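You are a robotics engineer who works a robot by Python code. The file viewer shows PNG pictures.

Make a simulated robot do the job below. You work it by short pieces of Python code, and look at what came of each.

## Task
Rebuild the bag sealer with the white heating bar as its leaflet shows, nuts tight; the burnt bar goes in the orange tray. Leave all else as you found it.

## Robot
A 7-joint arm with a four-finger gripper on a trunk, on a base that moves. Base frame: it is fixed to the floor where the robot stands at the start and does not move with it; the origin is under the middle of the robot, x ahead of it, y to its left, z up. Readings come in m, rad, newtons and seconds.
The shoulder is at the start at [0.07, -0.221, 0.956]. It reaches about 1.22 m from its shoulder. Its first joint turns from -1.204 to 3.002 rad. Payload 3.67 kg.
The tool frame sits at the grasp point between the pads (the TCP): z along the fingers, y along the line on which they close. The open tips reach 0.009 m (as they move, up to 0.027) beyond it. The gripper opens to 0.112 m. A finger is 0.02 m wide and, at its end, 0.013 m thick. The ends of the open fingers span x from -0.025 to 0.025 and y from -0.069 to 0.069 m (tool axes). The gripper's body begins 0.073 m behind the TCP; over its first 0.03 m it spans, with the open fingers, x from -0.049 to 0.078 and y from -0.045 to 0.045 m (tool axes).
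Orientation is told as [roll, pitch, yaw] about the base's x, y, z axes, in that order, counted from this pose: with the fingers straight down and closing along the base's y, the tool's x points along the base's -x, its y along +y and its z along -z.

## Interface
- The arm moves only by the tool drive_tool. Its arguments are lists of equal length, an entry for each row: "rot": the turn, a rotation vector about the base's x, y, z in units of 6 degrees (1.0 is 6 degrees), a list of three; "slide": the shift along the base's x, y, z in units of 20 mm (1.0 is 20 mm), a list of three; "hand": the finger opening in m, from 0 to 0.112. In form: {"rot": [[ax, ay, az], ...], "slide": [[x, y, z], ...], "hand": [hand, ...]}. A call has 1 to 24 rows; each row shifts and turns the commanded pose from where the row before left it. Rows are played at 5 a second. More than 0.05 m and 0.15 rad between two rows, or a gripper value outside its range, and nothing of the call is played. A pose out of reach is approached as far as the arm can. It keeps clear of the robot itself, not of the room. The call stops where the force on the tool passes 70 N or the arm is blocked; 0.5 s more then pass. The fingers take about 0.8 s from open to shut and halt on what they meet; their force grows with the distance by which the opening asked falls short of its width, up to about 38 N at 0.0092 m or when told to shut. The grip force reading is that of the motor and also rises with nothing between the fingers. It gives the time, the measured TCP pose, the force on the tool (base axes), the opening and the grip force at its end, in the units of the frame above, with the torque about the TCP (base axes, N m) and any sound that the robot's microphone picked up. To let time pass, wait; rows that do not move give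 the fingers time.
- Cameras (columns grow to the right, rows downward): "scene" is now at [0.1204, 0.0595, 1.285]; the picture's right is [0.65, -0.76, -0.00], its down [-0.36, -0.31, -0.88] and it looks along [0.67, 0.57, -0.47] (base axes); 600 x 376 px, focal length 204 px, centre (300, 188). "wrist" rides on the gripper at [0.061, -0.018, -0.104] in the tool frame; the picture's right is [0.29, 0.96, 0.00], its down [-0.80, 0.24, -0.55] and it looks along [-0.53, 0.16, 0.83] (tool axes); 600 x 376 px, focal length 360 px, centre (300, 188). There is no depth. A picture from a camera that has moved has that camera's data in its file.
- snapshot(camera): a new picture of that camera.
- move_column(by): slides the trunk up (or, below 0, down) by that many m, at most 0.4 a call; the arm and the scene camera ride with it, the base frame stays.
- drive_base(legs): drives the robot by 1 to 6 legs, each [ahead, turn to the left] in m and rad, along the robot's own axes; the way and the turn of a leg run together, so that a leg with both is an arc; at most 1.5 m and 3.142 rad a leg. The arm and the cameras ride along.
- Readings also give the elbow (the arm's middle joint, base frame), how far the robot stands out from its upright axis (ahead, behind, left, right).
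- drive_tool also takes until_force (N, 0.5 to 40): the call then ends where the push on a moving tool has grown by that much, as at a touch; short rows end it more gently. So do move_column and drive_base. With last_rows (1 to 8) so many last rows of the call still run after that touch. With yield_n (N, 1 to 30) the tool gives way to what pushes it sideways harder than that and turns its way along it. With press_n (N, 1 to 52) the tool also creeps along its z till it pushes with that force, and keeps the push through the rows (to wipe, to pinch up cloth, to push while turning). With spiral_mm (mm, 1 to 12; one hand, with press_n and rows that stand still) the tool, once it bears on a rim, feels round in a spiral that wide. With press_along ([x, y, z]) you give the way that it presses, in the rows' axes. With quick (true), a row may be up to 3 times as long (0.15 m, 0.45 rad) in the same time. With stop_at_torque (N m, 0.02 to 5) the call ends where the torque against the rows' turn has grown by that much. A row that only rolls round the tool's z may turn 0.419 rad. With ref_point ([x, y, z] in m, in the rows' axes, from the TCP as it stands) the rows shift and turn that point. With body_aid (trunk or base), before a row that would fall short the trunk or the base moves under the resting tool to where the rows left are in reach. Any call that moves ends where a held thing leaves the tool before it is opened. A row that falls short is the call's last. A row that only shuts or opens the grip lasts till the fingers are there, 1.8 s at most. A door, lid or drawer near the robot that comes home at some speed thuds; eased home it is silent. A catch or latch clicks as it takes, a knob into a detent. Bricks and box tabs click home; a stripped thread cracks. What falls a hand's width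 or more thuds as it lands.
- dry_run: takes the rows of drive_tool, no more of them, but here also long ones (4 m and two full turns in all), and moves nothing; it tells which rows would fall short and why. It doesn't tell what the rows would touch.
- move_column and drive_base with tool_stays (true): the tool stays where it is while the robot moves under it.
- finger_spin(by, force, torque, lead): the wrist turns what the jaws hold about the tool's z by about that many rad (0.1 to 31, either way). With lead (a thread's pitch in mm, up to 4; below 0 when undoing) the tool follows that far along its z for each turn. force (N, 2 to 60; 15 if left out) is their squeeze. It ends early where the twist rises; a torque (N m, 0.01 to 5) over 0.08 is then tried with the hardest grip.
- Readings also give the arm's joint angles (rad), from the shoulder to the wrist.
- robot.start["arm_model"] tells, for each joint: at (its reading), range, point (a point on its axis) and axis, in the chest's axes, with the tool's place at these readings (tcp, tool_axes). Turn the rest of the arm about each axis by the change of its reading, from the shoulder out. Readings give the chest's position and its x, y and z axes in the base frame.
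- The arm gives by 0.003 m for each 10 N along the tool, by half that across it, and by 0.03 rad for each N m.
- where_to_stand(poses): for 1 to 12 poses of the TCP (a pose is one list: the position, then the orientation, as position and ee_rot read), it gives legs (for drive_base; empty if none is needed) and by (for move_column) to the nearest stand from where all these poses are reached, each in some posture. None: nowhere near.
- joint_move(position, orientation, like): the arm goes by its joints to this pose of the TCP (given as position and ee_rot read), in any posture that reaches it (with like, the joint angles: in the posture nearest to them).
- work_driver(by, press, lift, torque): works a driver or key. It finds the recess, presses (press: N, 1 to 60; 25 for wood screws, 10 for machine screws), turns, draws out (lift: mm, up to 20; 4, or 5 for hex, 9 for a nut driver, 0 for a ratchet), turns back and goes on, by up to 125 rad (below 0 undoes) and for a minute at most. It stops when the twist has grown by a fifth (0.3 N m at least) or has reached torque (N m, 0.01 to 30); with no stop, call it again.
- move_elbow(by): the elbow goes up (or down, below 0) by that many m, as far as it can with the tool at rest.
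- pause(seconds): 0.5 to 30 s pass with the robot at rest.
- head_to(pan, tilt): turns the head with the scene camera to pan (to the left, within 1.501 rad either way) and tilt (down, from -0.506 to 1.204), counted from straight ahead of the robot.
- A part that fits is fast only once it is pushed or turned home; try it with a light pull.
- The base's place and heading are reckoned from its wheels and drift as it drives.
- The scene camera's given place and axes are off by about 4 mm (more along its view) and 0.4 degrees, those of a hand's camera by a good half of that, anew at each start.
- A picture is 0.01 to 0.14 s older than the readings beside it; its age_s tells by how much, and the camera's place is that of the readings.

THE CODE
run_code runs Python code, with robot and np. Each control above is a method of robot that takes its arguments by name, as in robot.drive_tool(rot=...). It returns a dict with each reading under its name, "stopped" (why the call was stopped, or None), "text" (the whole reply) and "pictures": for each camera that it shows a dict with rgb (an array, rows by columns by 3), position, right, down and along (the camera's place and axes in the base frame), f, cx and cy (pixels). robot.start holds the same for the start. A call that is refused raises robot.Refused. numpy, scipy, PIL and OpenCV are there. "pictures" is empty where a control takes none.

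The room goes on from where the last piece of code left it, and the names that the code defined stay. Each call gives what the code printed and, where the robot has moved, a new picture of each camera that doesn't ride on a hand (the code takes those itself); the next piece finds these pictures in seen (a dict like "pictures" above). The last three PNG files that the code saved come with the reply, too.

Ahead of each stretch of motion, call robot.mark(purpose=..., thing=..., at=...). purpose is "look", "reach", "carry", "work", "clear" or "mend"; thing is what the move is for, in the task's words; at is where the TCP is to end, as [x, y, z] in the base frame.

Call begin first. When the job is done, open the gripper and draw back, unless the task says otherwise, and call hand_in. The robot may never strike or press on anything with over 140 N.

Request:
begin()

```text
The code runs in /workdir/runs/start0.
time: 0.0
position: [0.741, -0.2604, 1.0193]
ee_rot: [0.0, 0.0, 0.0]
force: [0.7, 0.6, 0.3]
ft_torque: [0.02, 0.0, 0.01]
grip_width: 0.1121
gripper_force: 0.0
joint angles: [2.761, 0.091, 0.017, 1.658, -0.103, -1.105, 0.028]
elbow: [0.2938, -0.2659, 1.4239]
trunk travel left (down, up): [-0.404, 0.436]
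robot x, y, heading: [-0.0002, -0.0001, -0.001]
stands out: [0.793, 0.28, 0.3, 0.338]
chest position: [0.0012, -0.0009, 0.9551]
chest axes: [[1.0, 0.0, -0.0002], [0.0, 1.0, 0.0003], [0.0002, -0.0003, 1.0]]
head pan, tilt: [0.707, 0.49]
at 0 s; pictures: scene
```

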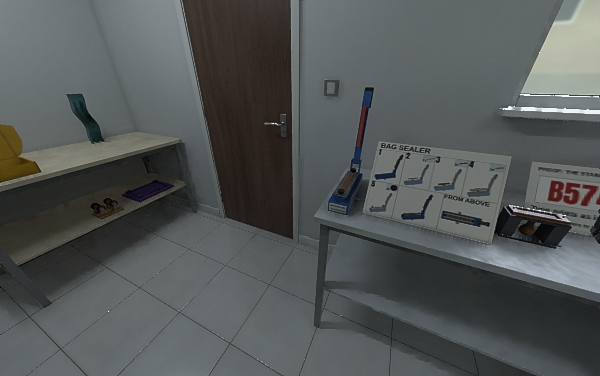

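```python
import json
from PIL import Image
s=robot.start
print({k:v for k,v in s.items() if k not in('pictures','text')})
for k,p in s['pictures'].items():
    print(k,{a:b for a,b in p.items() if a!='rgb'})
def save(p,name,box=None,z=1):
    im=Image.fromarray(np.asarray(p['rgb']).astype('uint8'))
    if box: im=im.crop(box)
    if z!=1: im=im.resize((int(im.width*z),int(im.height*z)),Image.LANCZOS)
    im.save(name)
save(s['pictures']['scene'],'a.png',(300,70,600,270),4)
w=robot.snapshot(camera='wrist')
print(w.keys())
save(w['pictures']['wrist'],'w.png',None,2)
```

```text
{'stopped': None, 'time': 0.0, 'position': [0.741, -0.2604, 1.0193], 'ee_rot': [0.0, 0.0, 0.0], 'force': [0.7, 0.6, 0.3], 'ft_torque': [0.02, 0.0, 0.01], 'grip_width': 0.1121, 'gripper_force': 0.0, 'joint angles': [2.761, 0.091, 0.017, 1.658, -0.103, -1.105, 0.028], 'elbow': [0.2938, -0.2659, 1.4239], 'trunk travel left (down, up)': [-0.404, 0.436], 'robot x, y, heading': [-0.0002, -0.0001, -0.001], 'stands out': [0.793, 0.28, 0.3, 0.338], 'chest position': [0.0012, -0.0009, 0.9551], 'chest axes': [[1.0, 0.0, -0.0002], [0.0, 1.0, 0.0003], [0.0002, -0.0003, 1.0]], 'head pan, tilt': [0.707, 0.49], 'arm_model': {'at': [2.76163, 0.09111, 0.01693, 1.65841, -0.10315, -1.10462, 0.02723], 'range': [[-1.15192, 2.96706], [-0.40143, 2.56563], [-2.56563, 2.56563], [0.03491, 2.51327], [-2.86234, 2.86234], [-2.00713, 2.00713], [-3.00197, 3.00197]], 'point': [[0.0698, -0.1359, 0.0001], [0.0698, -0.2212, 0.0002], [0.1274, -0.2353, 0.1445], [0.2958, -0.2678, 0.4676], [0.4494, -0.2672, 0.4312], [0.741, -0.2592, 0.2847], [0.741, -0.2592, 0.2297]], 'axis': [[0.0, -1.0, 0.0003], [0.9288, -0.0001, -0.3707], [0.3691, -0.0908, 0.9249], [0.0179, 0.9957, 0.0906], [0.8933, 0.0247, -0.4488], [0.0284, -0.9996, 0.0014], [0.0008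, -0.0014, -1.0]], 'slides': [False, False, False, False, False, False, False], 'tcp': [0.7411, -0.2595, 0.0632], 'tool_axes': [[-1.0, -0.0011, -0.0008], [-0.0011, 1.0, -0.0014], [0.0008, -0.0014, -1.0]]}}
scene {'position': array([0.1204, 0.0595, 1.285 ]), 'right': array([ 6.494e-01, -7.605e-01, -3.000e-04]), 'down': array([-0.3587, -0.3059, -0.8819]), 'along': array([ 0.6705,  0.5728, -0.4715]), 'f': 204.2, 'cx': 300.0, 'cy': 188.0, 'age_s': 0.037}
wrist {'position': array([ 0.6806, -0.2785,  1.1234]), 'right': array([-2.879e-01,  9.577e-01, -8.000e-04]), 'down': array([0.7962, 0.2398, 0.5554]), 'along': array([ 0.5322,  0.1593, -0.8316]), 'f': 359.9, 'cx': 300.0, 'cy': 188.0, 'age_s': 0.036}
dict_keys(['stopped', 'text', 'taken', 'pictures'])
at 0 s; pictures: a.png, w.png
```

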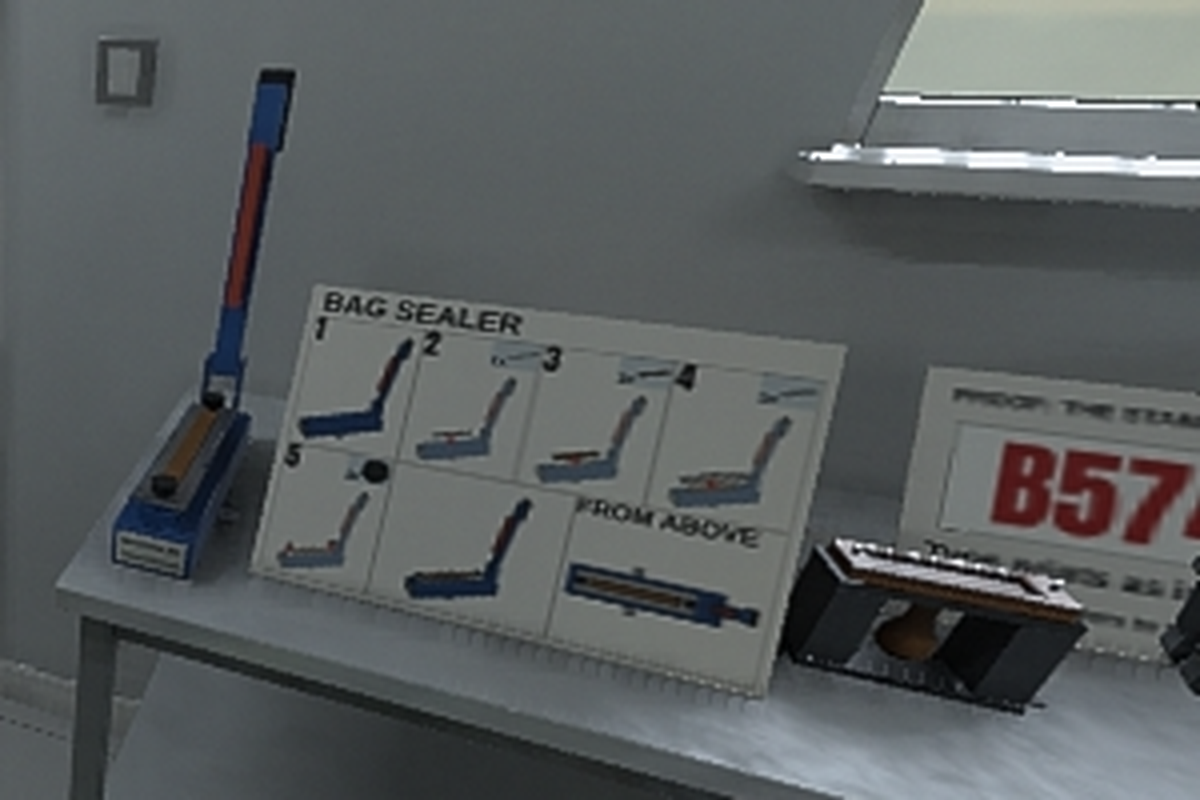

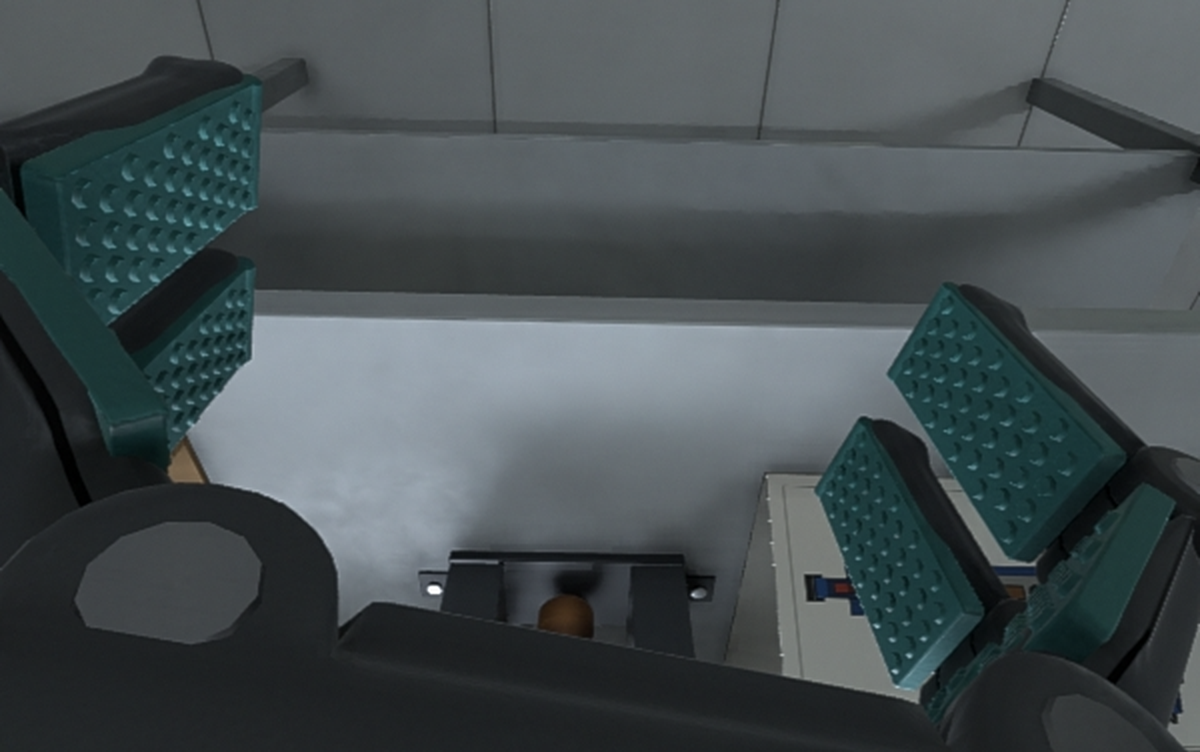

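```python
robot.mark(purpose="look",thing="white heating bar and orange tray",at=[0.741,-0.26,1.019])
r=robot.head_to(pan=-0.15,tilt=0.5)
print(r['text'])
p=robot.snapshot(camera='scene')['pictures']['scene']
S0=s['pictures']['scene'];S1=p
save(p,'a.png',None,2.5)
```

```text
time: 1.6
position: [0.741, -0.2604, 1.0193]
ee_rot: [0.0, 0.0, 0.0]
force: [-0.4, -0.1, 0.4]
ft_torque: [-0.02, 0.02, 0.0]
grip_width: 0.1121
gripper_force: 0.1
joint angles: [2.761, 0.091, 0.017, 1.658, -0.103, -1.105, 0.028]
elbow: [0.2938, -0.2659, 1.4239]
trunk travel left (down, up): [-0.404, 0.436]
robot x, y, heading: [-0.0002, -0.0001, -0.001]
stands out: [0.793, 0.28, 0.3, 0.338]
chest position: [0.0012, -0.0009, 0.9551]
chest axes: [[1.0, 0.0, -0.0002], [0.0, 1.0, 0.0003], [0.0002, -0.0003, 1.0]]
head pan, tilt: [-0.148, 0.499]
at 2 s; pictures: scene, a.png
```

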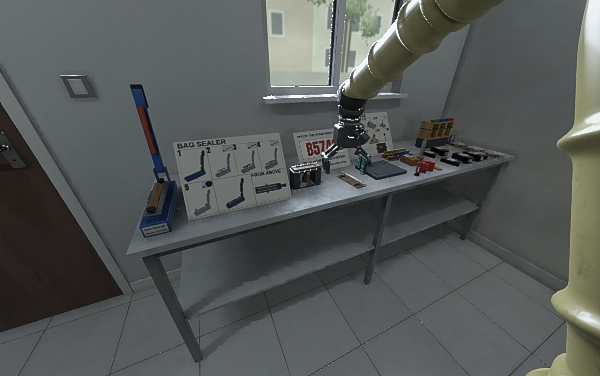

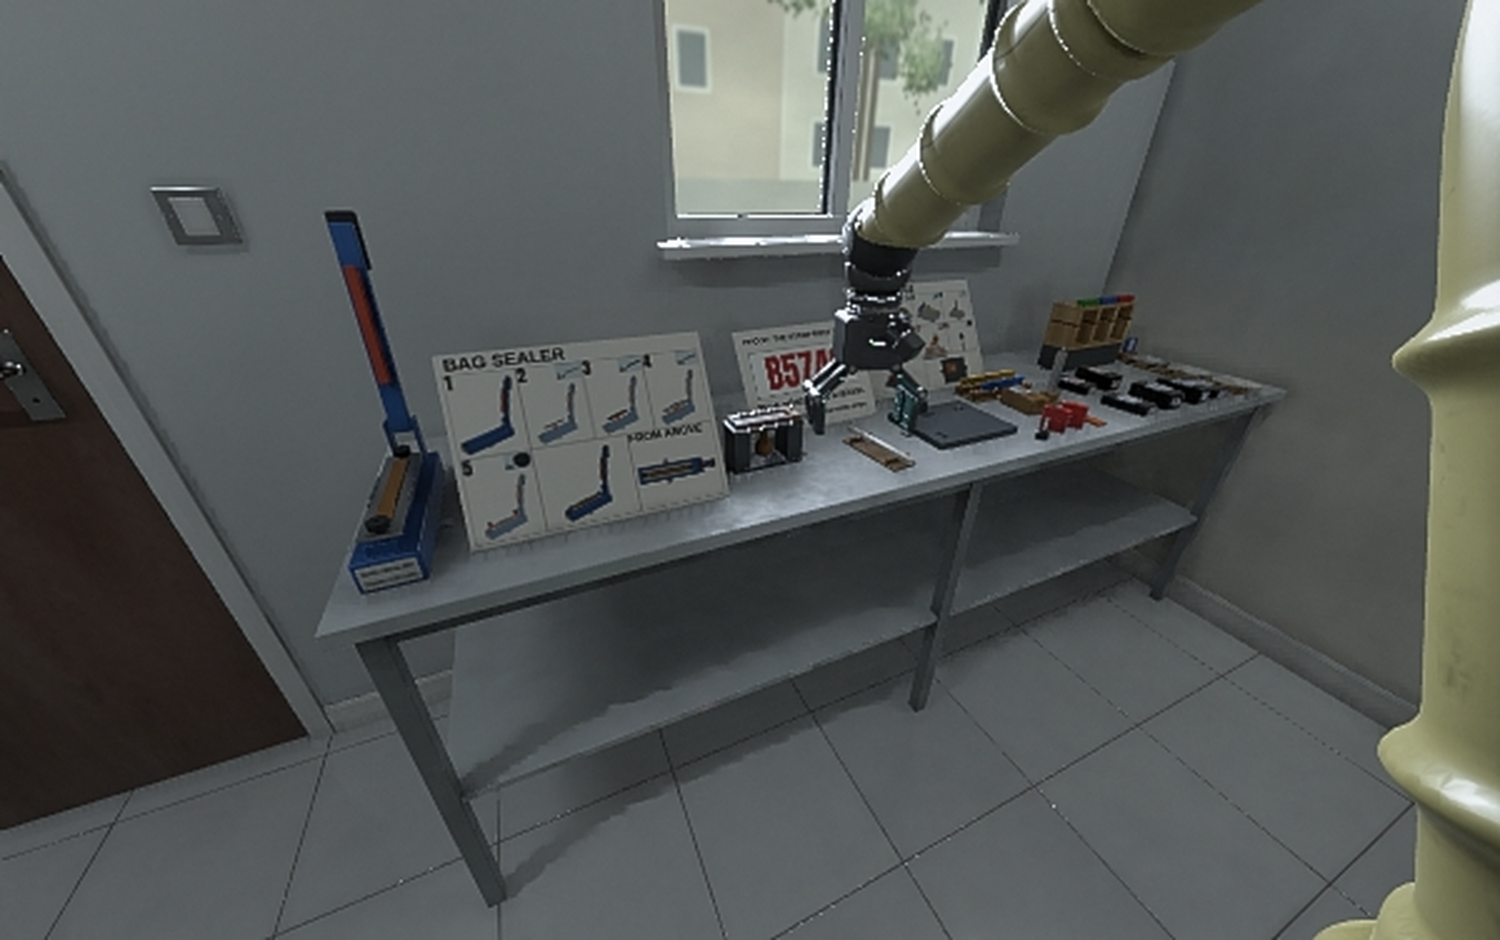

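```python
print({a:b for a,b in p.items() if a!='rgb'})
def avg(cam,n=8):
    ps=[robot.snapshot(camera=cam)['pictures'][cam] for i in range(n)]
    q=dict(ps[-1]); q['rgb']=np.mean([np.asarray(x['rgb']).astype(float) for x in ps],0)
    print('diff',np.abs(np.asarray(ps[0]['rgb']).astype(float)-ps[-1]['rgb']).mean())
    return q
q=avg('scene',4)
save(q,'a.png',(320,100,520,210),7)
save(q,'b.png',(120,120,320,250),7)
```

```text
{'position': array([ 0.1413, -0.014 ,  1.2842]), 'right': array([-1.479e-01, -9.890e-01, -3.000e-04]), 'down': array([-0.4743,  0.0712, -0.8775]), 'along': array([ 0.8678, -0.1296, -0.4796]), 'f': 204.2, 'cx': 300.0, 'cy': 188.0, 'age_s': 0.043}
diff 0.7985328014184397
at 2 s; pictures: a.png, b.png
```

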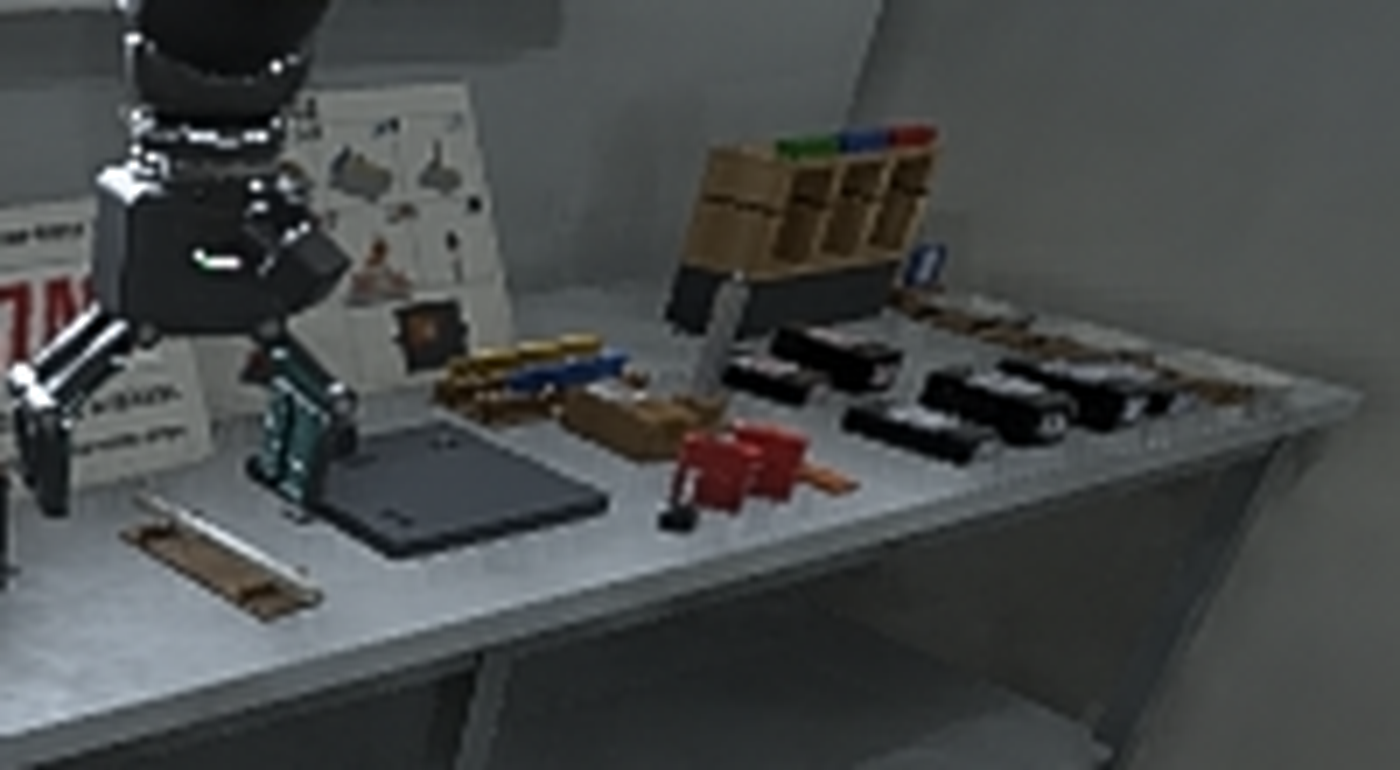

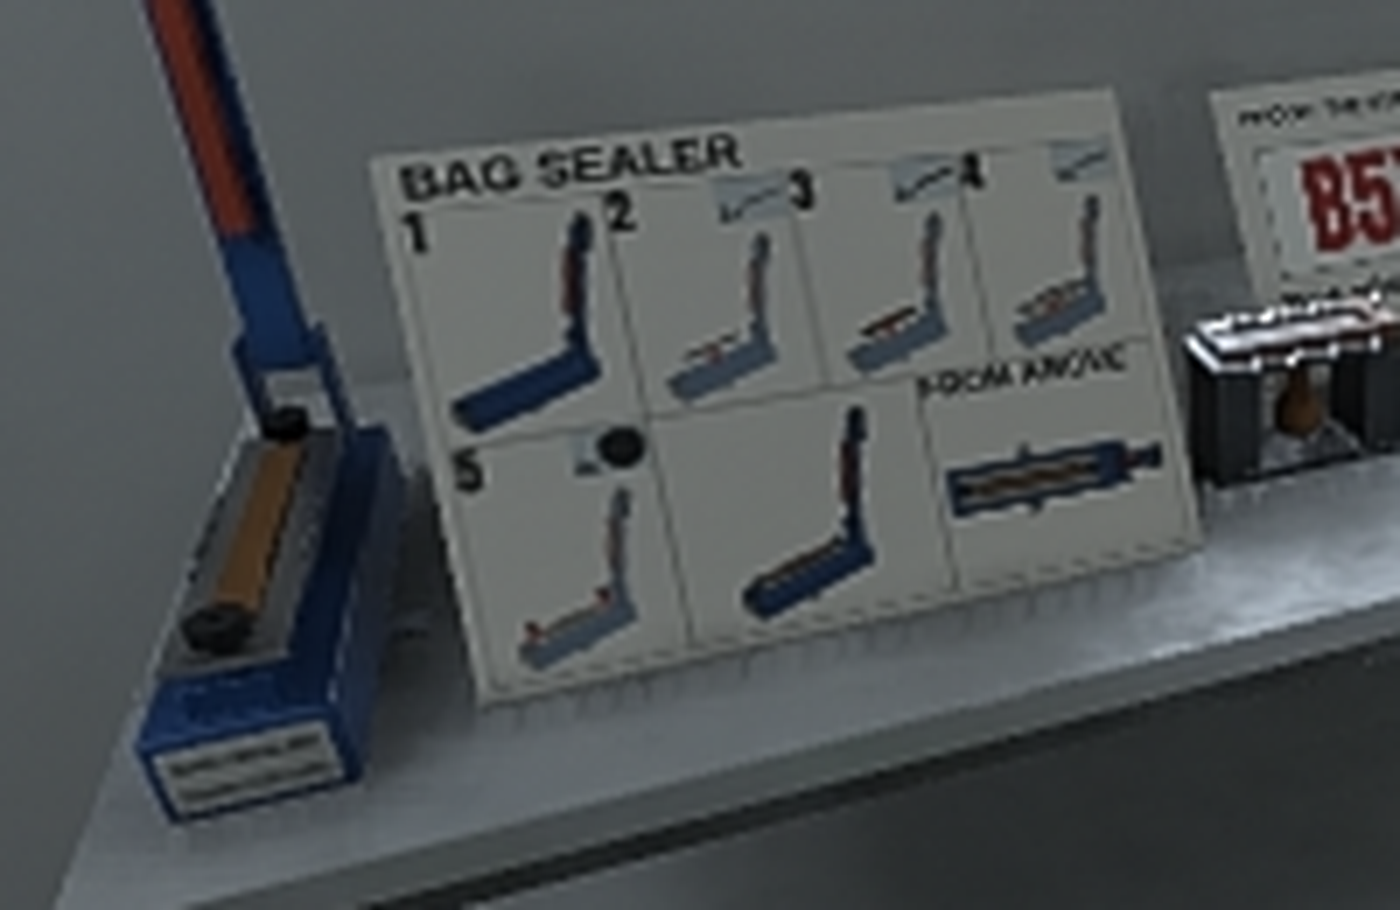

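```python
W0=w['pictures']['wrist']
def ray(p,u,v):
    d=np.array(p['along'])+np.array(p['right'])*(u-p['cx'])/p['f']+np.array(p['down'])*(v-p['cy'])/p['f']
    return np.array(p['position']),d/np.linalg.norm(d)
def onz(p,u,v,z):
    o,d=ray(p,u,v); return o+d*(z-o[2])/d[2]
def proj(p,X):
    X=np.asarray(X)-p['position']; zz=X@p['along']
    return np.stack([p['cx']+p['f']*(X@p['right'])/zz,p['cy']+p['f']*(X@p['down'])/zz],-1)
def tri(*obs):
    A=np.zeros((3,3));b=np.zeros(3)
    for p,u,v in obs:
        o,d=ray(p,u,v);M=np.eye(3)-np.outer(d,d);A+=M;b+=M@o
    X=np.linalg.solve(A,b)
    return X,[np.round(proj(p,X)-[u,v],1) for p,u,v in obs]
np.set_printoptions(precision=4,suppress=True)
print(tri((S1,291.5,199),(W0,383,236.5),(S0,491.5,244.5)))
print('leg',onz(S1,199,362,0),onz(S0,317,327,0),onz(W0,517,45,0))
print('leg2',onz(S1,367,283,0),onz(W0,151,35,0),'leg3',onz(S1,463,239,0))
for z in (0.75,0.8,0.85):
    print(z,[onz(S1,u,v,z) for u,v in[(126,255),(514,157),(350,181),(437,168),(144,237),(171,231)]])
```

```text
(array([ 0.9346, -0.0951,  0.7904]), [array([0.4, 0.2]), array([0.8, 1.5]), array([-0.3,  0.1])])
leg [0.703  0.4258 0.    ] [0.6963 0.4207 0.    ] [0.7257 0.406  0.    ]
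leg2 [ 1.0071 -0.6228  0.    ] [ 1.0099 -0.6354  0.    ] leg3 [ 1.3011 -1.6698  0.    ]
0.75 [array([0.7249, 0.4988, 0.75  ]), array([ 1.3505, -1.8273,  0.75  ]), array([ 1.1487, -0.4586,  0.75  ]), array([ 1.2467, -1.0992,  0.75  ]), array([0.8126, 0.4839, 0.75  ]), array([0.8341, 0.3963, 0.75  ])]
0.8 [array([0.6703, 0.4508, 0.8   ]), array([ 1.2374, -1.6576,  0.8   ]), array([ 1.0544, -0.417 ,  0.8   ]), array([ 1.1433, -0.9976,  0.8   ]), array([0.7497, 0.4373, 0.8   ]), array([0.7692, 0.3579, 0.8   ])]
0.85 [array([0.6156, 0.4028, 0.85  ]), array([ 1.1242, -1.4879,  0.85  ]), array([ 0.9601, -0.3754,  0.85  ]), array([ 1.0398, -0.8961,  0.85  ]), array([0.6869, 0.3907, 0.85  ]), array([0.7044, 0.3195, 0.85  ])]
at 2 s; pictures: none, as the robot has not moved
```

```python
robot.mark(purpose="look",thing="orange tray",at=[0.741,-0.26,1.019])
r=robot.head_to(pan=-1.4,tilt=0.5)
S2=avg('scene',3)
save(S2,'a.png',None,2.5)
```

```text
diff 0.8002910756501183
at 3 s; pictures: scene, a.png
```

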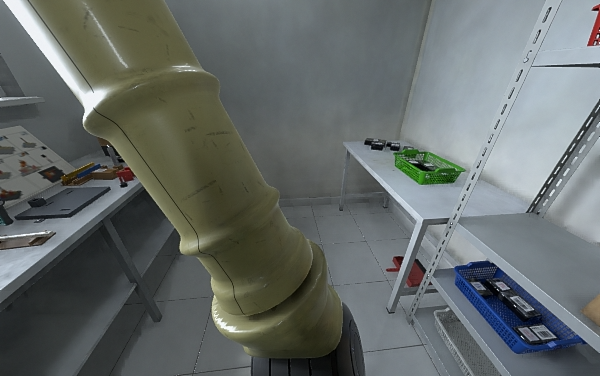

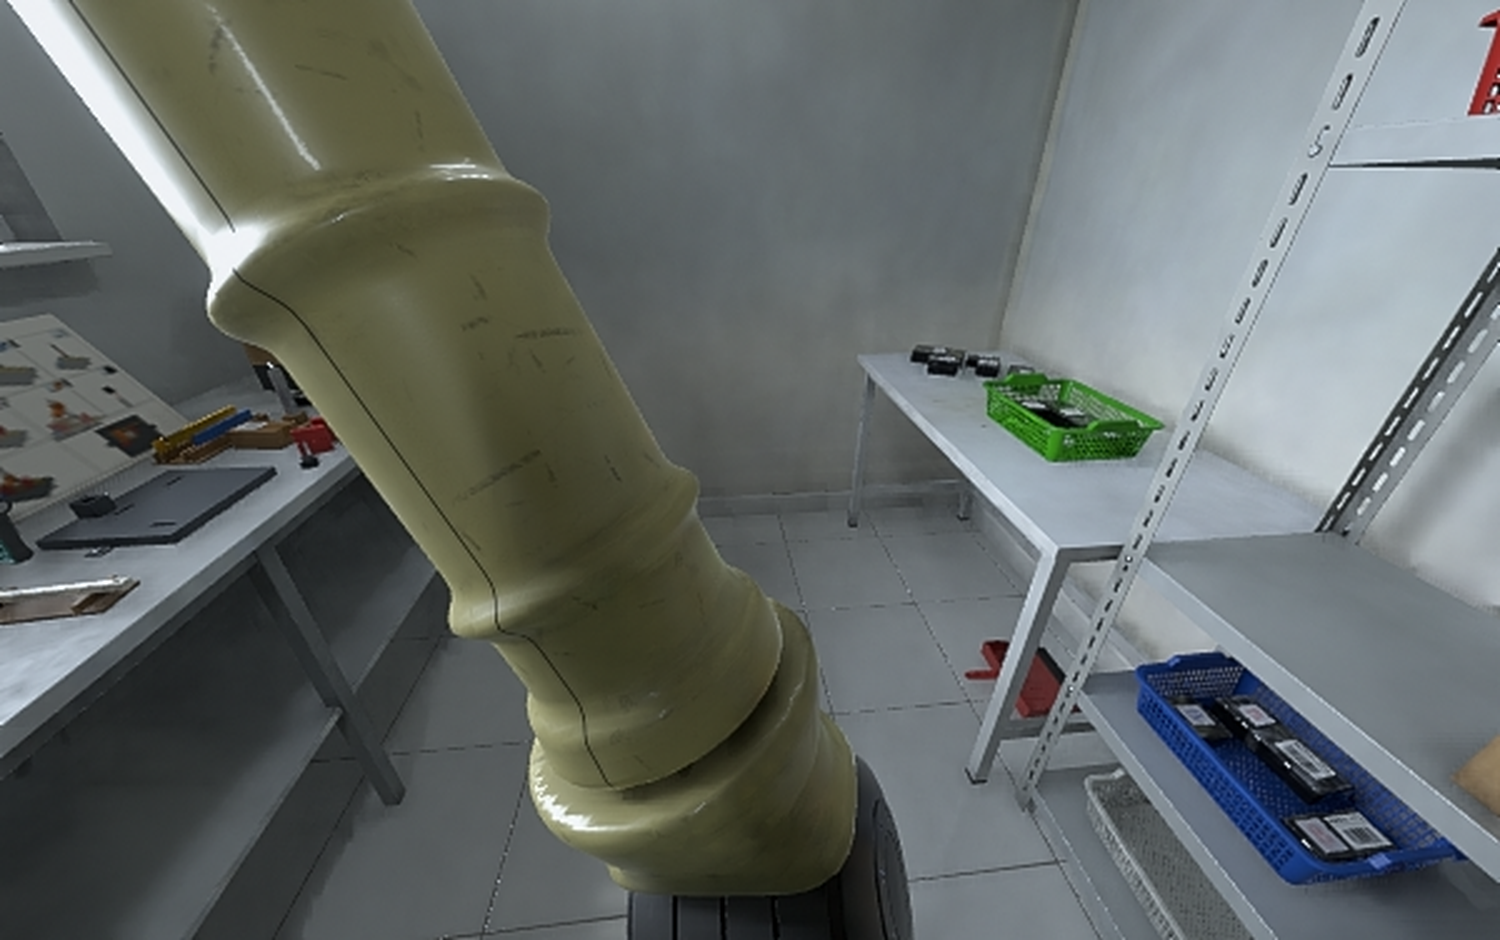

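```python
r=robot.head_to(pan=1.5,tilt=0.45)
S3=avg('scene',3)
save(S3,'a.png',None,2.5)
```

```text
diff 0.7979403073286052
at 6 s; pictures: scene, a.png
```

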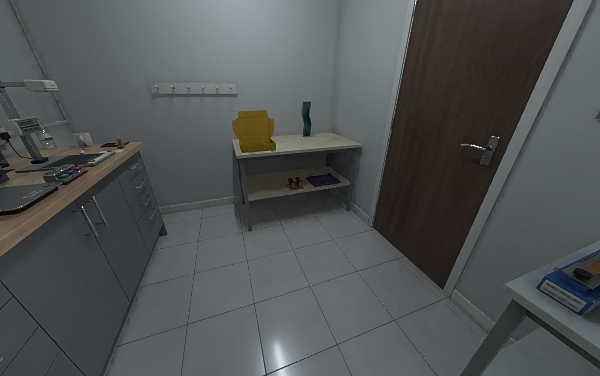

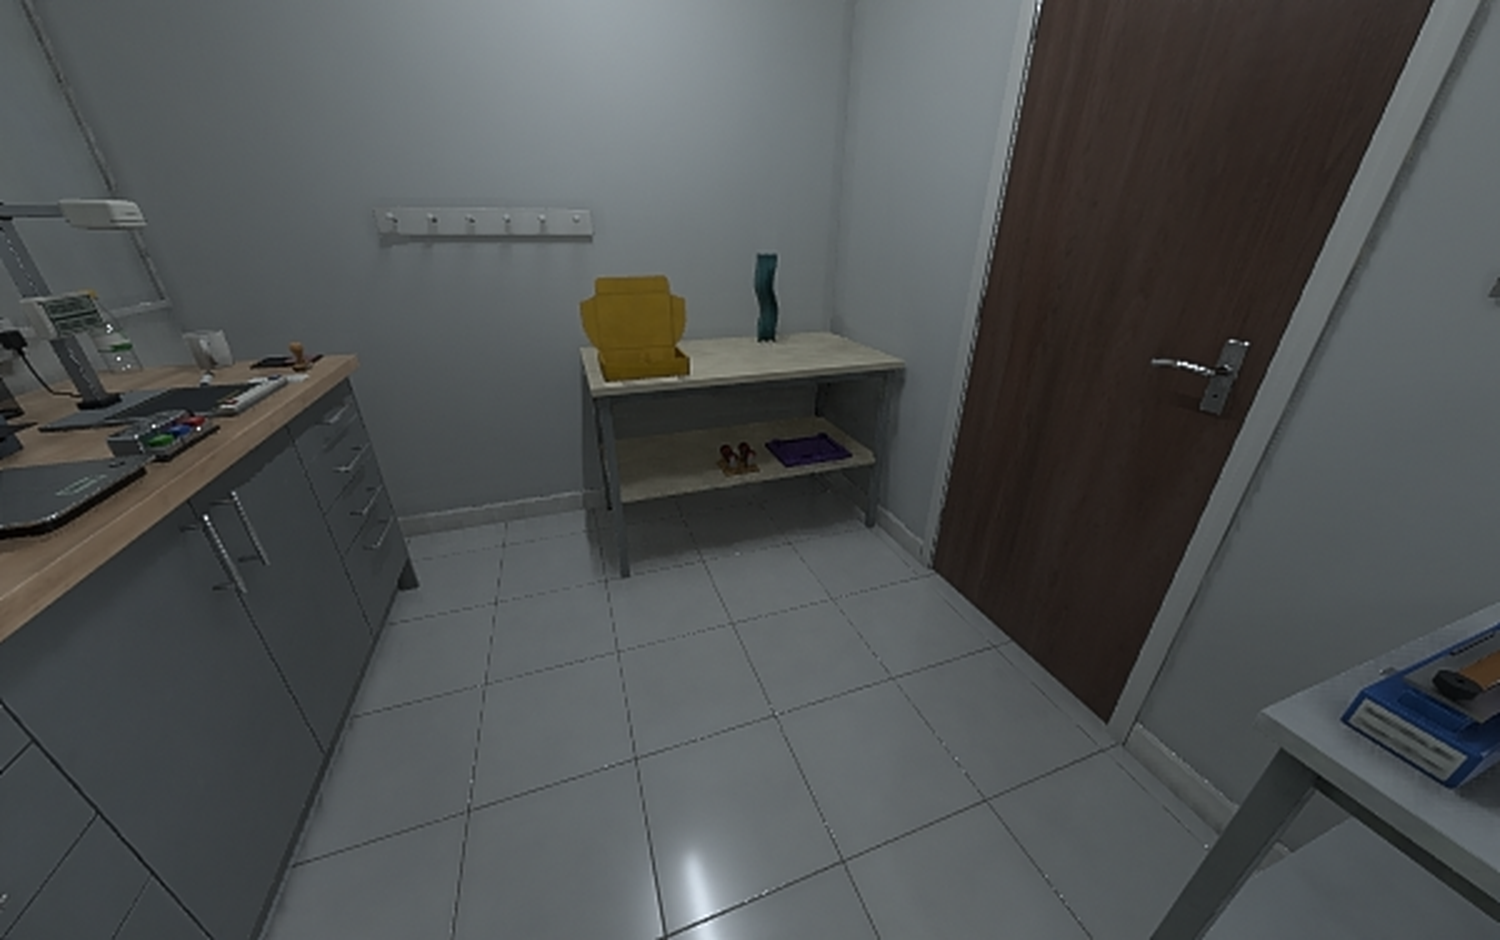

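```python
print('counter',onz(S3,163,235,0),onz(S3,130,303,0.1),onz(S3,100,376,0.1),onz(S3,143,143,0.9),onz(S3,0,245,0.9))
print('door',onz(S3,372,228,0),onz(S3,446,292,0))
print('lefttable',onz(S3,250,230,0),onz(S3,348,210,0))
print('shelf leg',onz(S2,410,323,0),'table2',onz(S2,390,312,0),onz(S2,341,210,0))
print('sealer',tri((S0,346,216),(S1,171,231),(S3,582,315)))
print('table corner',tri((S0,313.5,216.5),(S1,126,255),(S3,504,285)))
save(S3,'a.png',(0,80,200,260),6)
save(S3,'b.png',(210,90,380,220),7)
save(S2,'c.png',(0,110,160,270),7)
```

```text
counter [-1.1734  1.7929  0.    ] [-0.9331  0.9936  0.1   ] [-0.8292  0.628   0.1   ] [-1.0913  1.8222  0.9   ] [-0.7431  0.5928  0.9   ]
door [0.9211 1.7558 0.    ] [1.1555 0.9968 0.    ]
lefttable [-0.3314  1.8121  0.    ] [0.7726 2.1173 0.    ]
shelf leg [-0.4629 -0.8706  0.    ] table2 [-0.3596 -0.9183  0.    ] [-0.0647 -1.9872  0.    ]
sealer (array([0.7623, 0.3567, 0.7968]), [array([ 0.9, -1.1]), array([-0.2,  2. ]), array([-0.2, -0.8])])
table corner (array([0.6872, 0.4677, 0.7767]), [array([0.3, 0.2]), array([0.3, 1.8]), array([ 0.9, -2. ])])
at 6 s; pictures: a.png, b.png, c.png
```

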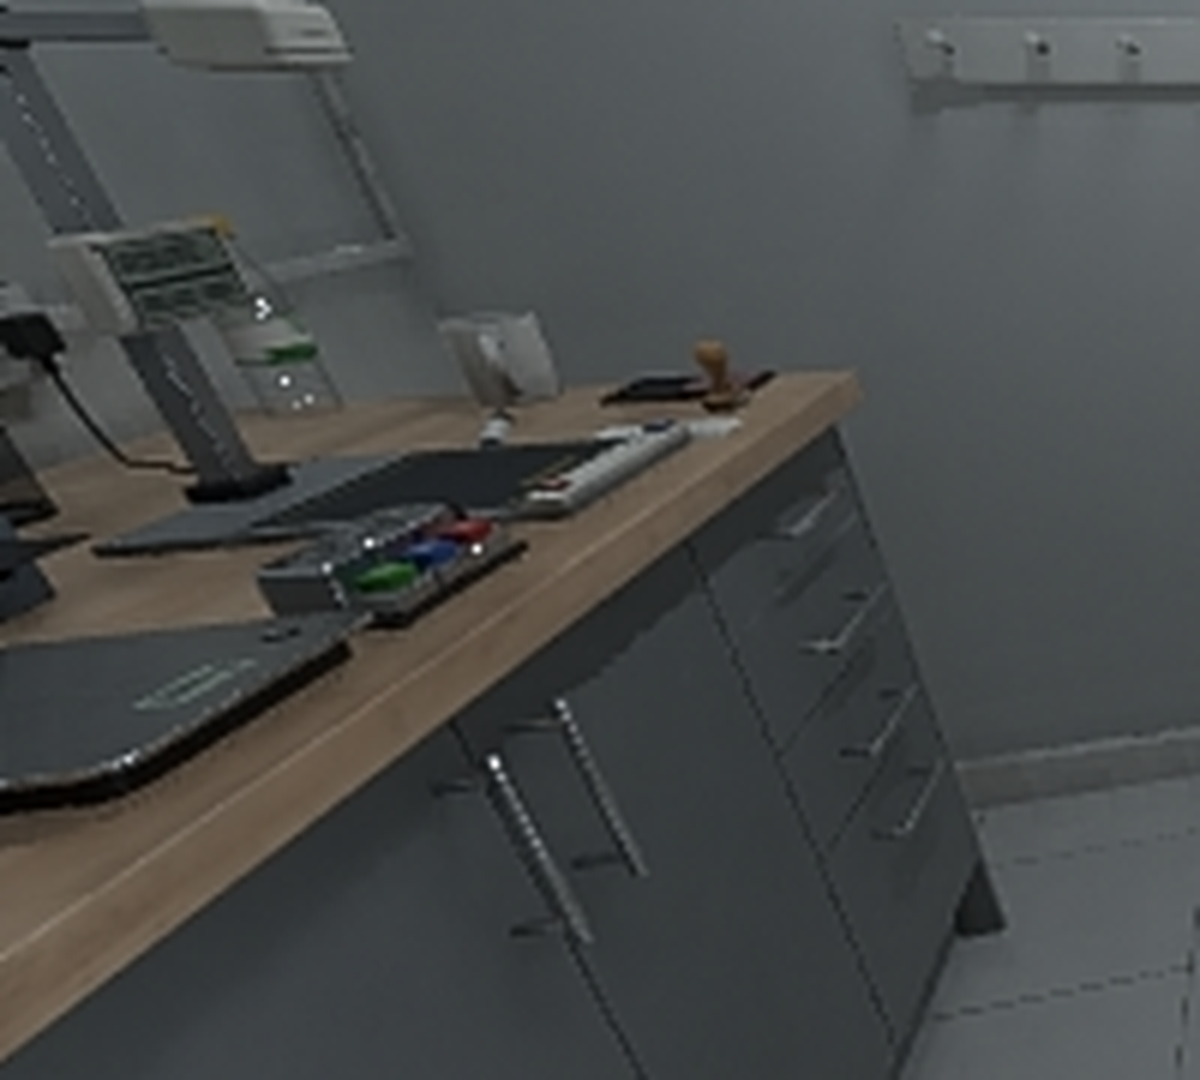

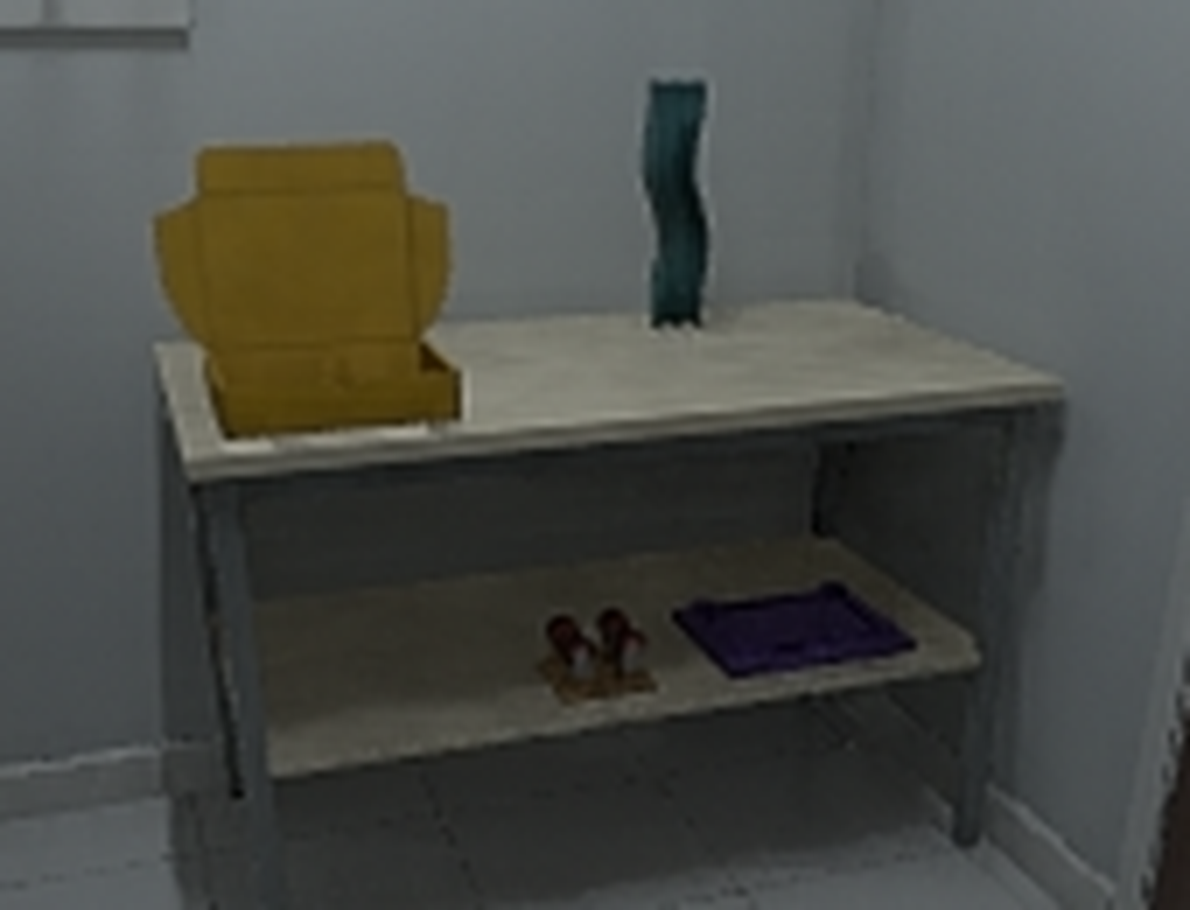

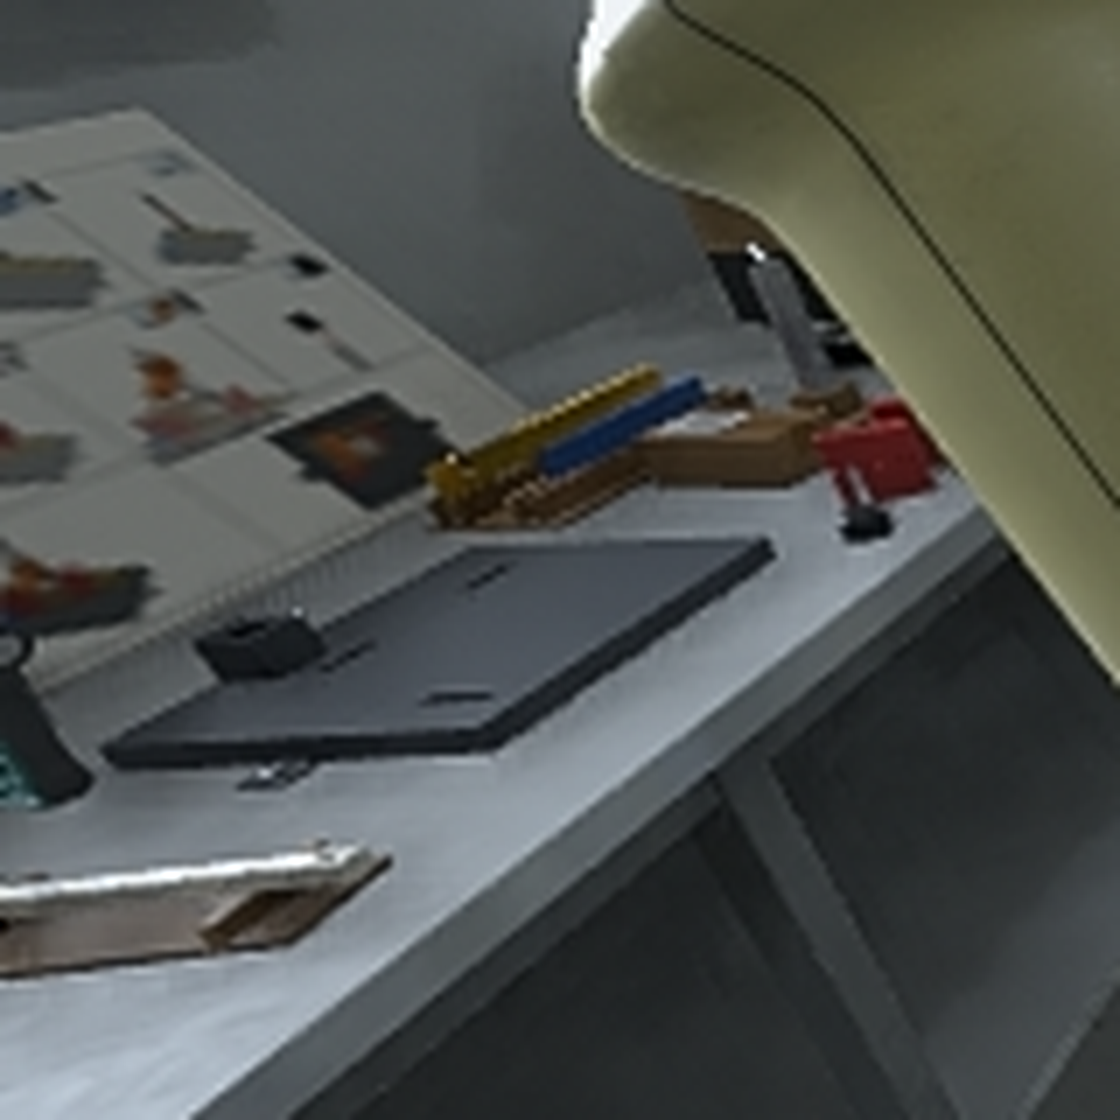

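```python
from scipy.spatial.transform import Rotation as Rot
from scipy.optimize import least_squares
ZT=0.785
BL=onz(S0,362.5,214,ZT);BR=onz(S0,491.5,244.5,ZT);print(BL,BR,onz(S1,188.5,221,ZT),onz(S1,291.5,199,ZT))
e=(BR-BL)/np.linalg.norm(BR-BL);print(e,np.linalg.norm(BR-BL))
def onplane(p,u,v,P,nn):
    o,d=ray(p,u,v);return o+d*((P-o)@nn)/(d@nn)
TR=onplane(S0,511.5,156.5,BR,e);TL=TR+BL-BR;print(TR,TL,proj(S0,TL),onplane(S1,279,133,BR,e))
R0=np.diag([-1.,1,-1])
def Rt(rpy): return Rot.from_euler('xyz',rpy).as_matrix()@R0
# wrist camera in tool frame
Rw=Rt(s['ee_rot']);
CP=Rw.T@(W0['position']-np.array(s['position']));CR=Rw.T@W0['right'];CD=Rw.T@W0['down'];CA=Rw.T@W0['along']
print(CP,CR,CD,CA)
def wcam(pos,rpy):
    R=Rt(rpy);return dict(position=np.array(pos)+R@CP,right=R@CR,down=R@CD,along=R@CA,f=359.9,cx=300,cy=188)
for pos,rpy in [((0.62,0.04,1.03),(0,-0.8,0.1)),((0.6,0.02,1.06),(0,-0.75,0.1)),((0.64,0.03,1.06),(0,-0.7,0.1)),((0.6,-0.05,1.06),(0,-0.75,0.25))]:
    print(pos,rpy,proj(wcam(pos,rpy),np.array([TL,TR,BR,BL])).round(0).tolist())
```

```text
[0.8257 0.3173 0.785 ] [ 0.9448 -0.0977  0.785 ] [0.8419 0.325  0.785 ] [ 0.9452 -0.0942  0.785 ]
[ 0.276  -0.9612  0.    ] 0.4317958985663631
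[ 1.0881 -0.0565  1.0526] [0.969  0.3585 1.0526] [377.7995 142.1209] [ 1.0835 -0.0579  1.0575]
[ 0.0604 -0.0181 -0.1041] [0.2879 0.9577 0.0008] [-0.7962  0.2398 -0.5554] [-0.5322  0.1593  0.8316]
(0.62, 0.04, 1.03) (0, -0.8, 0.1) [[429.0, 285.0], [144.0, 224.0], [159.0, -1.0], [506.0, 70.0]]
(0.6, 0.02, 1.06) (0, -0.75, 0.1) [[433.0, 280.0], [160.0, 223.0], [180.0, 12.0], [499.0, 75.0]]
(0.64, 0.03, 1.06) (0, -0.7, 0.1) [[444.0, 293.0], [146.0, 234.0], [170.0, 6.0], [510.0, 71.0]]
(0.6, -0.05, 1.06) (0, -0.75, 0.25) [[416.0, 279.0], [158.0, 223.0], [195.0, 13.0], [487.0, 99.0]]
at 6 s; pictures: none, as the robot has not moved
```

```python
last=dict(r)
def cur(): return np.array(last['position'],float),Rt(last['ee_rot'])
HAND=[0.112]
def rows_for(wps,v=0.04,w=0.13,ease=True,start=None):
    # wps: list of (pos, rpy or R, hand)
    p0,Rc=cur() if start is None else start
    P=[p0];Rs=[Rc];H=[HAND[0]]
    for p_,R_,h in wps:
        P.append(P[-1] if p_ is None else np.array(p_,float))
        Rs.append(Rs[-1] if R_ is None else (Rt(R_) if np.shape(R_)==(3,) else R_))
        H.append(H[-1] if h is None else h)
    rv=[Rot.from_matrix(Rs[i+1]@Rs[i].T).as_rotvec() for i in range(len(wps))]
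    vs=v if np.ndim(v) else [v]*len(wps)
    L=np.array([max(np.linalg.norm(P[i+1]-P[i])/vs[i],np.linalg.norm(rv[i])/w,1e-3) for i in range(len(wps))])
    pts=[]
    for i in range(len(wps)):
        a=ease and i==0 and L[i]>1.5; b=ease and i==len(wps)-1 and L[i]>1.5
        n=int(np.ceil(L[i]+0.5*a+0.5*b-1e-6)); n=max(n,1)
        wt=np.ones(n)
        if a: wt[0]=.5
        if b: wt[-1]=.5
        for f in np.cumsum(wt)/wt.sum():
            pts.append((P[i]+f*(P[i+1]-P[i]),Rot.from_rotvec(rv[i]*f).as_matrix()@Rs[i],H[i+1] if abs(H[i+1]-H[i])<0.004*n else H[i]+f*(H[i+1]-H[i])))
    rot=[];sl=[];hd=[];pp,RR=p0,Rc
    for p_,R_,h in pts:
        sl.append(((p_-pp)/0.02).tolist());rot.append((Rot.from_matrix(R_@RR.T).as_rotvec()/np.radians(6)).tolist());hd.append(float(h));pp,RR=p_,R_
    return dict(rot=rot,slide=sl,hand=hd)
def brief(r):
    print({k:r.get(k) for k in('stopped','time','position','ee_rot','force','ft_torque','grip_width','gripper_force','joint angles')})
    for ln in r['text'].split('\n'):
        if ln.split(':')[0] not in ('time','position','ee_rot','force','ft_torque','grip_width','gripper_force','joint angles','elbow','trunk travel left (down, up)','robot x, y, heading','stands out','chest position','chest axes','head pan, tilt'): print('  >',ln)
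def upd(r,show=True):
    global last
    last=r
    if show: brief(r)
    return r
def go(wps,v=0.04,w=0.13,ease=True,**kw):
    R_=rows_for(wps,v,w,ease);n=len(R_['hand'])
    for i in range(0,n,24):
        r=robot.drive_tool(**{k:x[i:i+24] for k,x in R_.items()},**kw)
        HAND[0]=R_['hand'][min(i+23,n-1)]
        upd(r)
        if r['stopped']: break
    return r
def dry(wps,start=None):
    R_=rows_for(wps,0.15,0.4,False,start);print(robot.dry_run(**R_)['text'])
def snap(cam='wrist',n=3):
    ps=[robot.snapshot(camera=cam)['pictures'][cam] for i in range(n)]
    q=dict(ps[-1]); q['rgb']=np.mean([np.asarray(x['rgb']).astype(float) for x in ps],0)
    q['tcp']=np.array(last['position']);q['rpy']=np.array(last['ee_rot']);return q
wp=[((0.62,0.04,1.05),(0,-0.77,0.1),None)]
dry(wp)
robot.mark(purpose="look",thing="leaflet",at=[0.62,0.04,1.05])
upd(robot.head_to(pan=0.1,tilt=0.65),False)
go(wp)
W1=snap()
Image.fromarray(W1['rgb'].astype('uint8')).crop((110,0,540,320)).rotate(180).resize((1505,1120),Image.LANCZOS).save('a.png')
```

```text
every row is in reach
{'stopped': None, 'time': 10.7, 'position': [0.6225, 0.0391, 1.0481], 'ee_rot': [0.003, -0.77, 0.1], 'force': [-0.1, -0.5, -0.2], 'ft_torque': [-0.03, -0.01, 0.01], 'grip_width': 0.1121, 'gripper_force': 0.1, 'joint angles': [2.96, 0.155, 0.696, 2.173, -1.321, -0.583, 1.536]}
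  > joints allow a turn about the tool's z of: [1.396, -4.538]
at 11 s; pictures: scene, a.png
```

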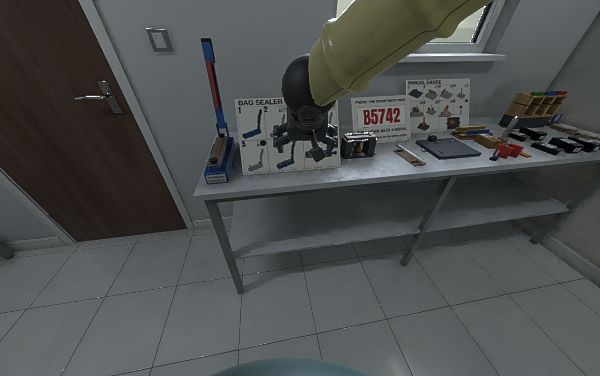

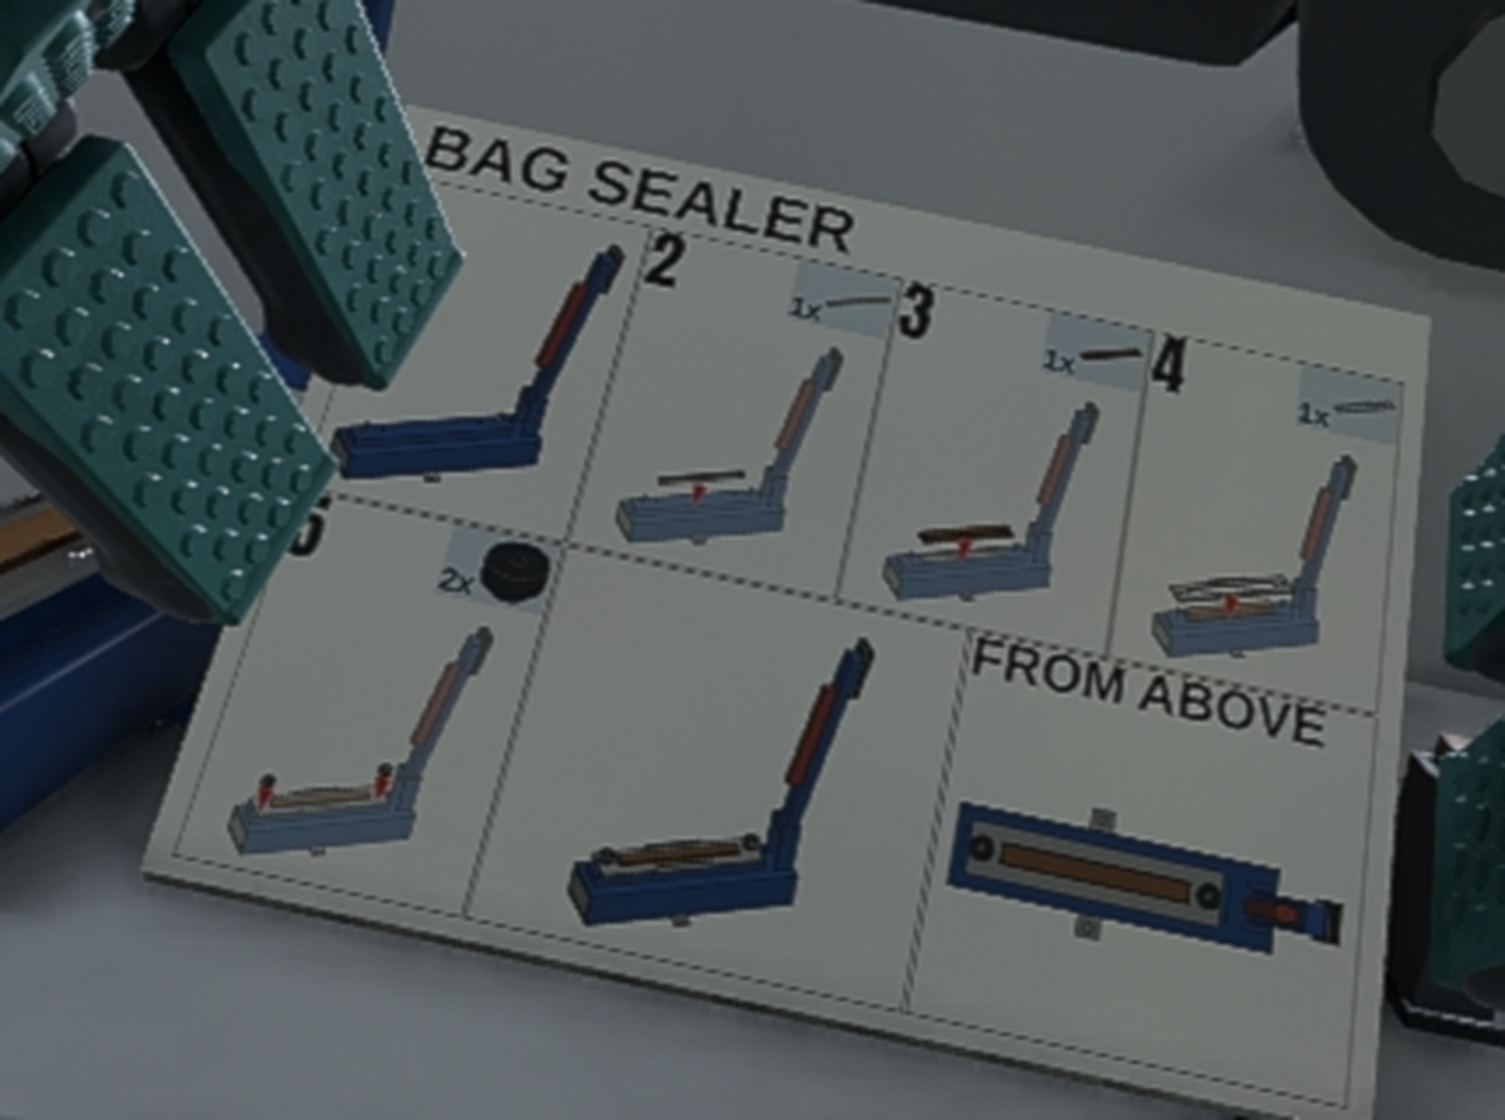

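```python
import cv2
def big(p,box,z,name,rot=False,gam=1.0,gain=1.0):
    a=np.clip(np.asarray(p['rgb']).astype(float)*gain,0,255); a=255*(a/255)**gam
    im=Image.fromarray(a.astype('uint8')).crop(box)
    im=im.resize((int(im.width*z),int(im.height*z)),Image.BICUBIC)
    if rot: im=im.rotate(180)
    im.save(name)
W1=snap(n=8)
big(W1,(130,120,380,250),6,'a.png',True,1,1.8)
big(W1,(270,45,490,175),7,'b.png',True,1,1.8)
S4=snap('scene')
big(S4,(380,70,600,180),7,'c.png',False,1,1.3)
```

```text
at 11 s; pictures: a.png, b.png, c.png
```

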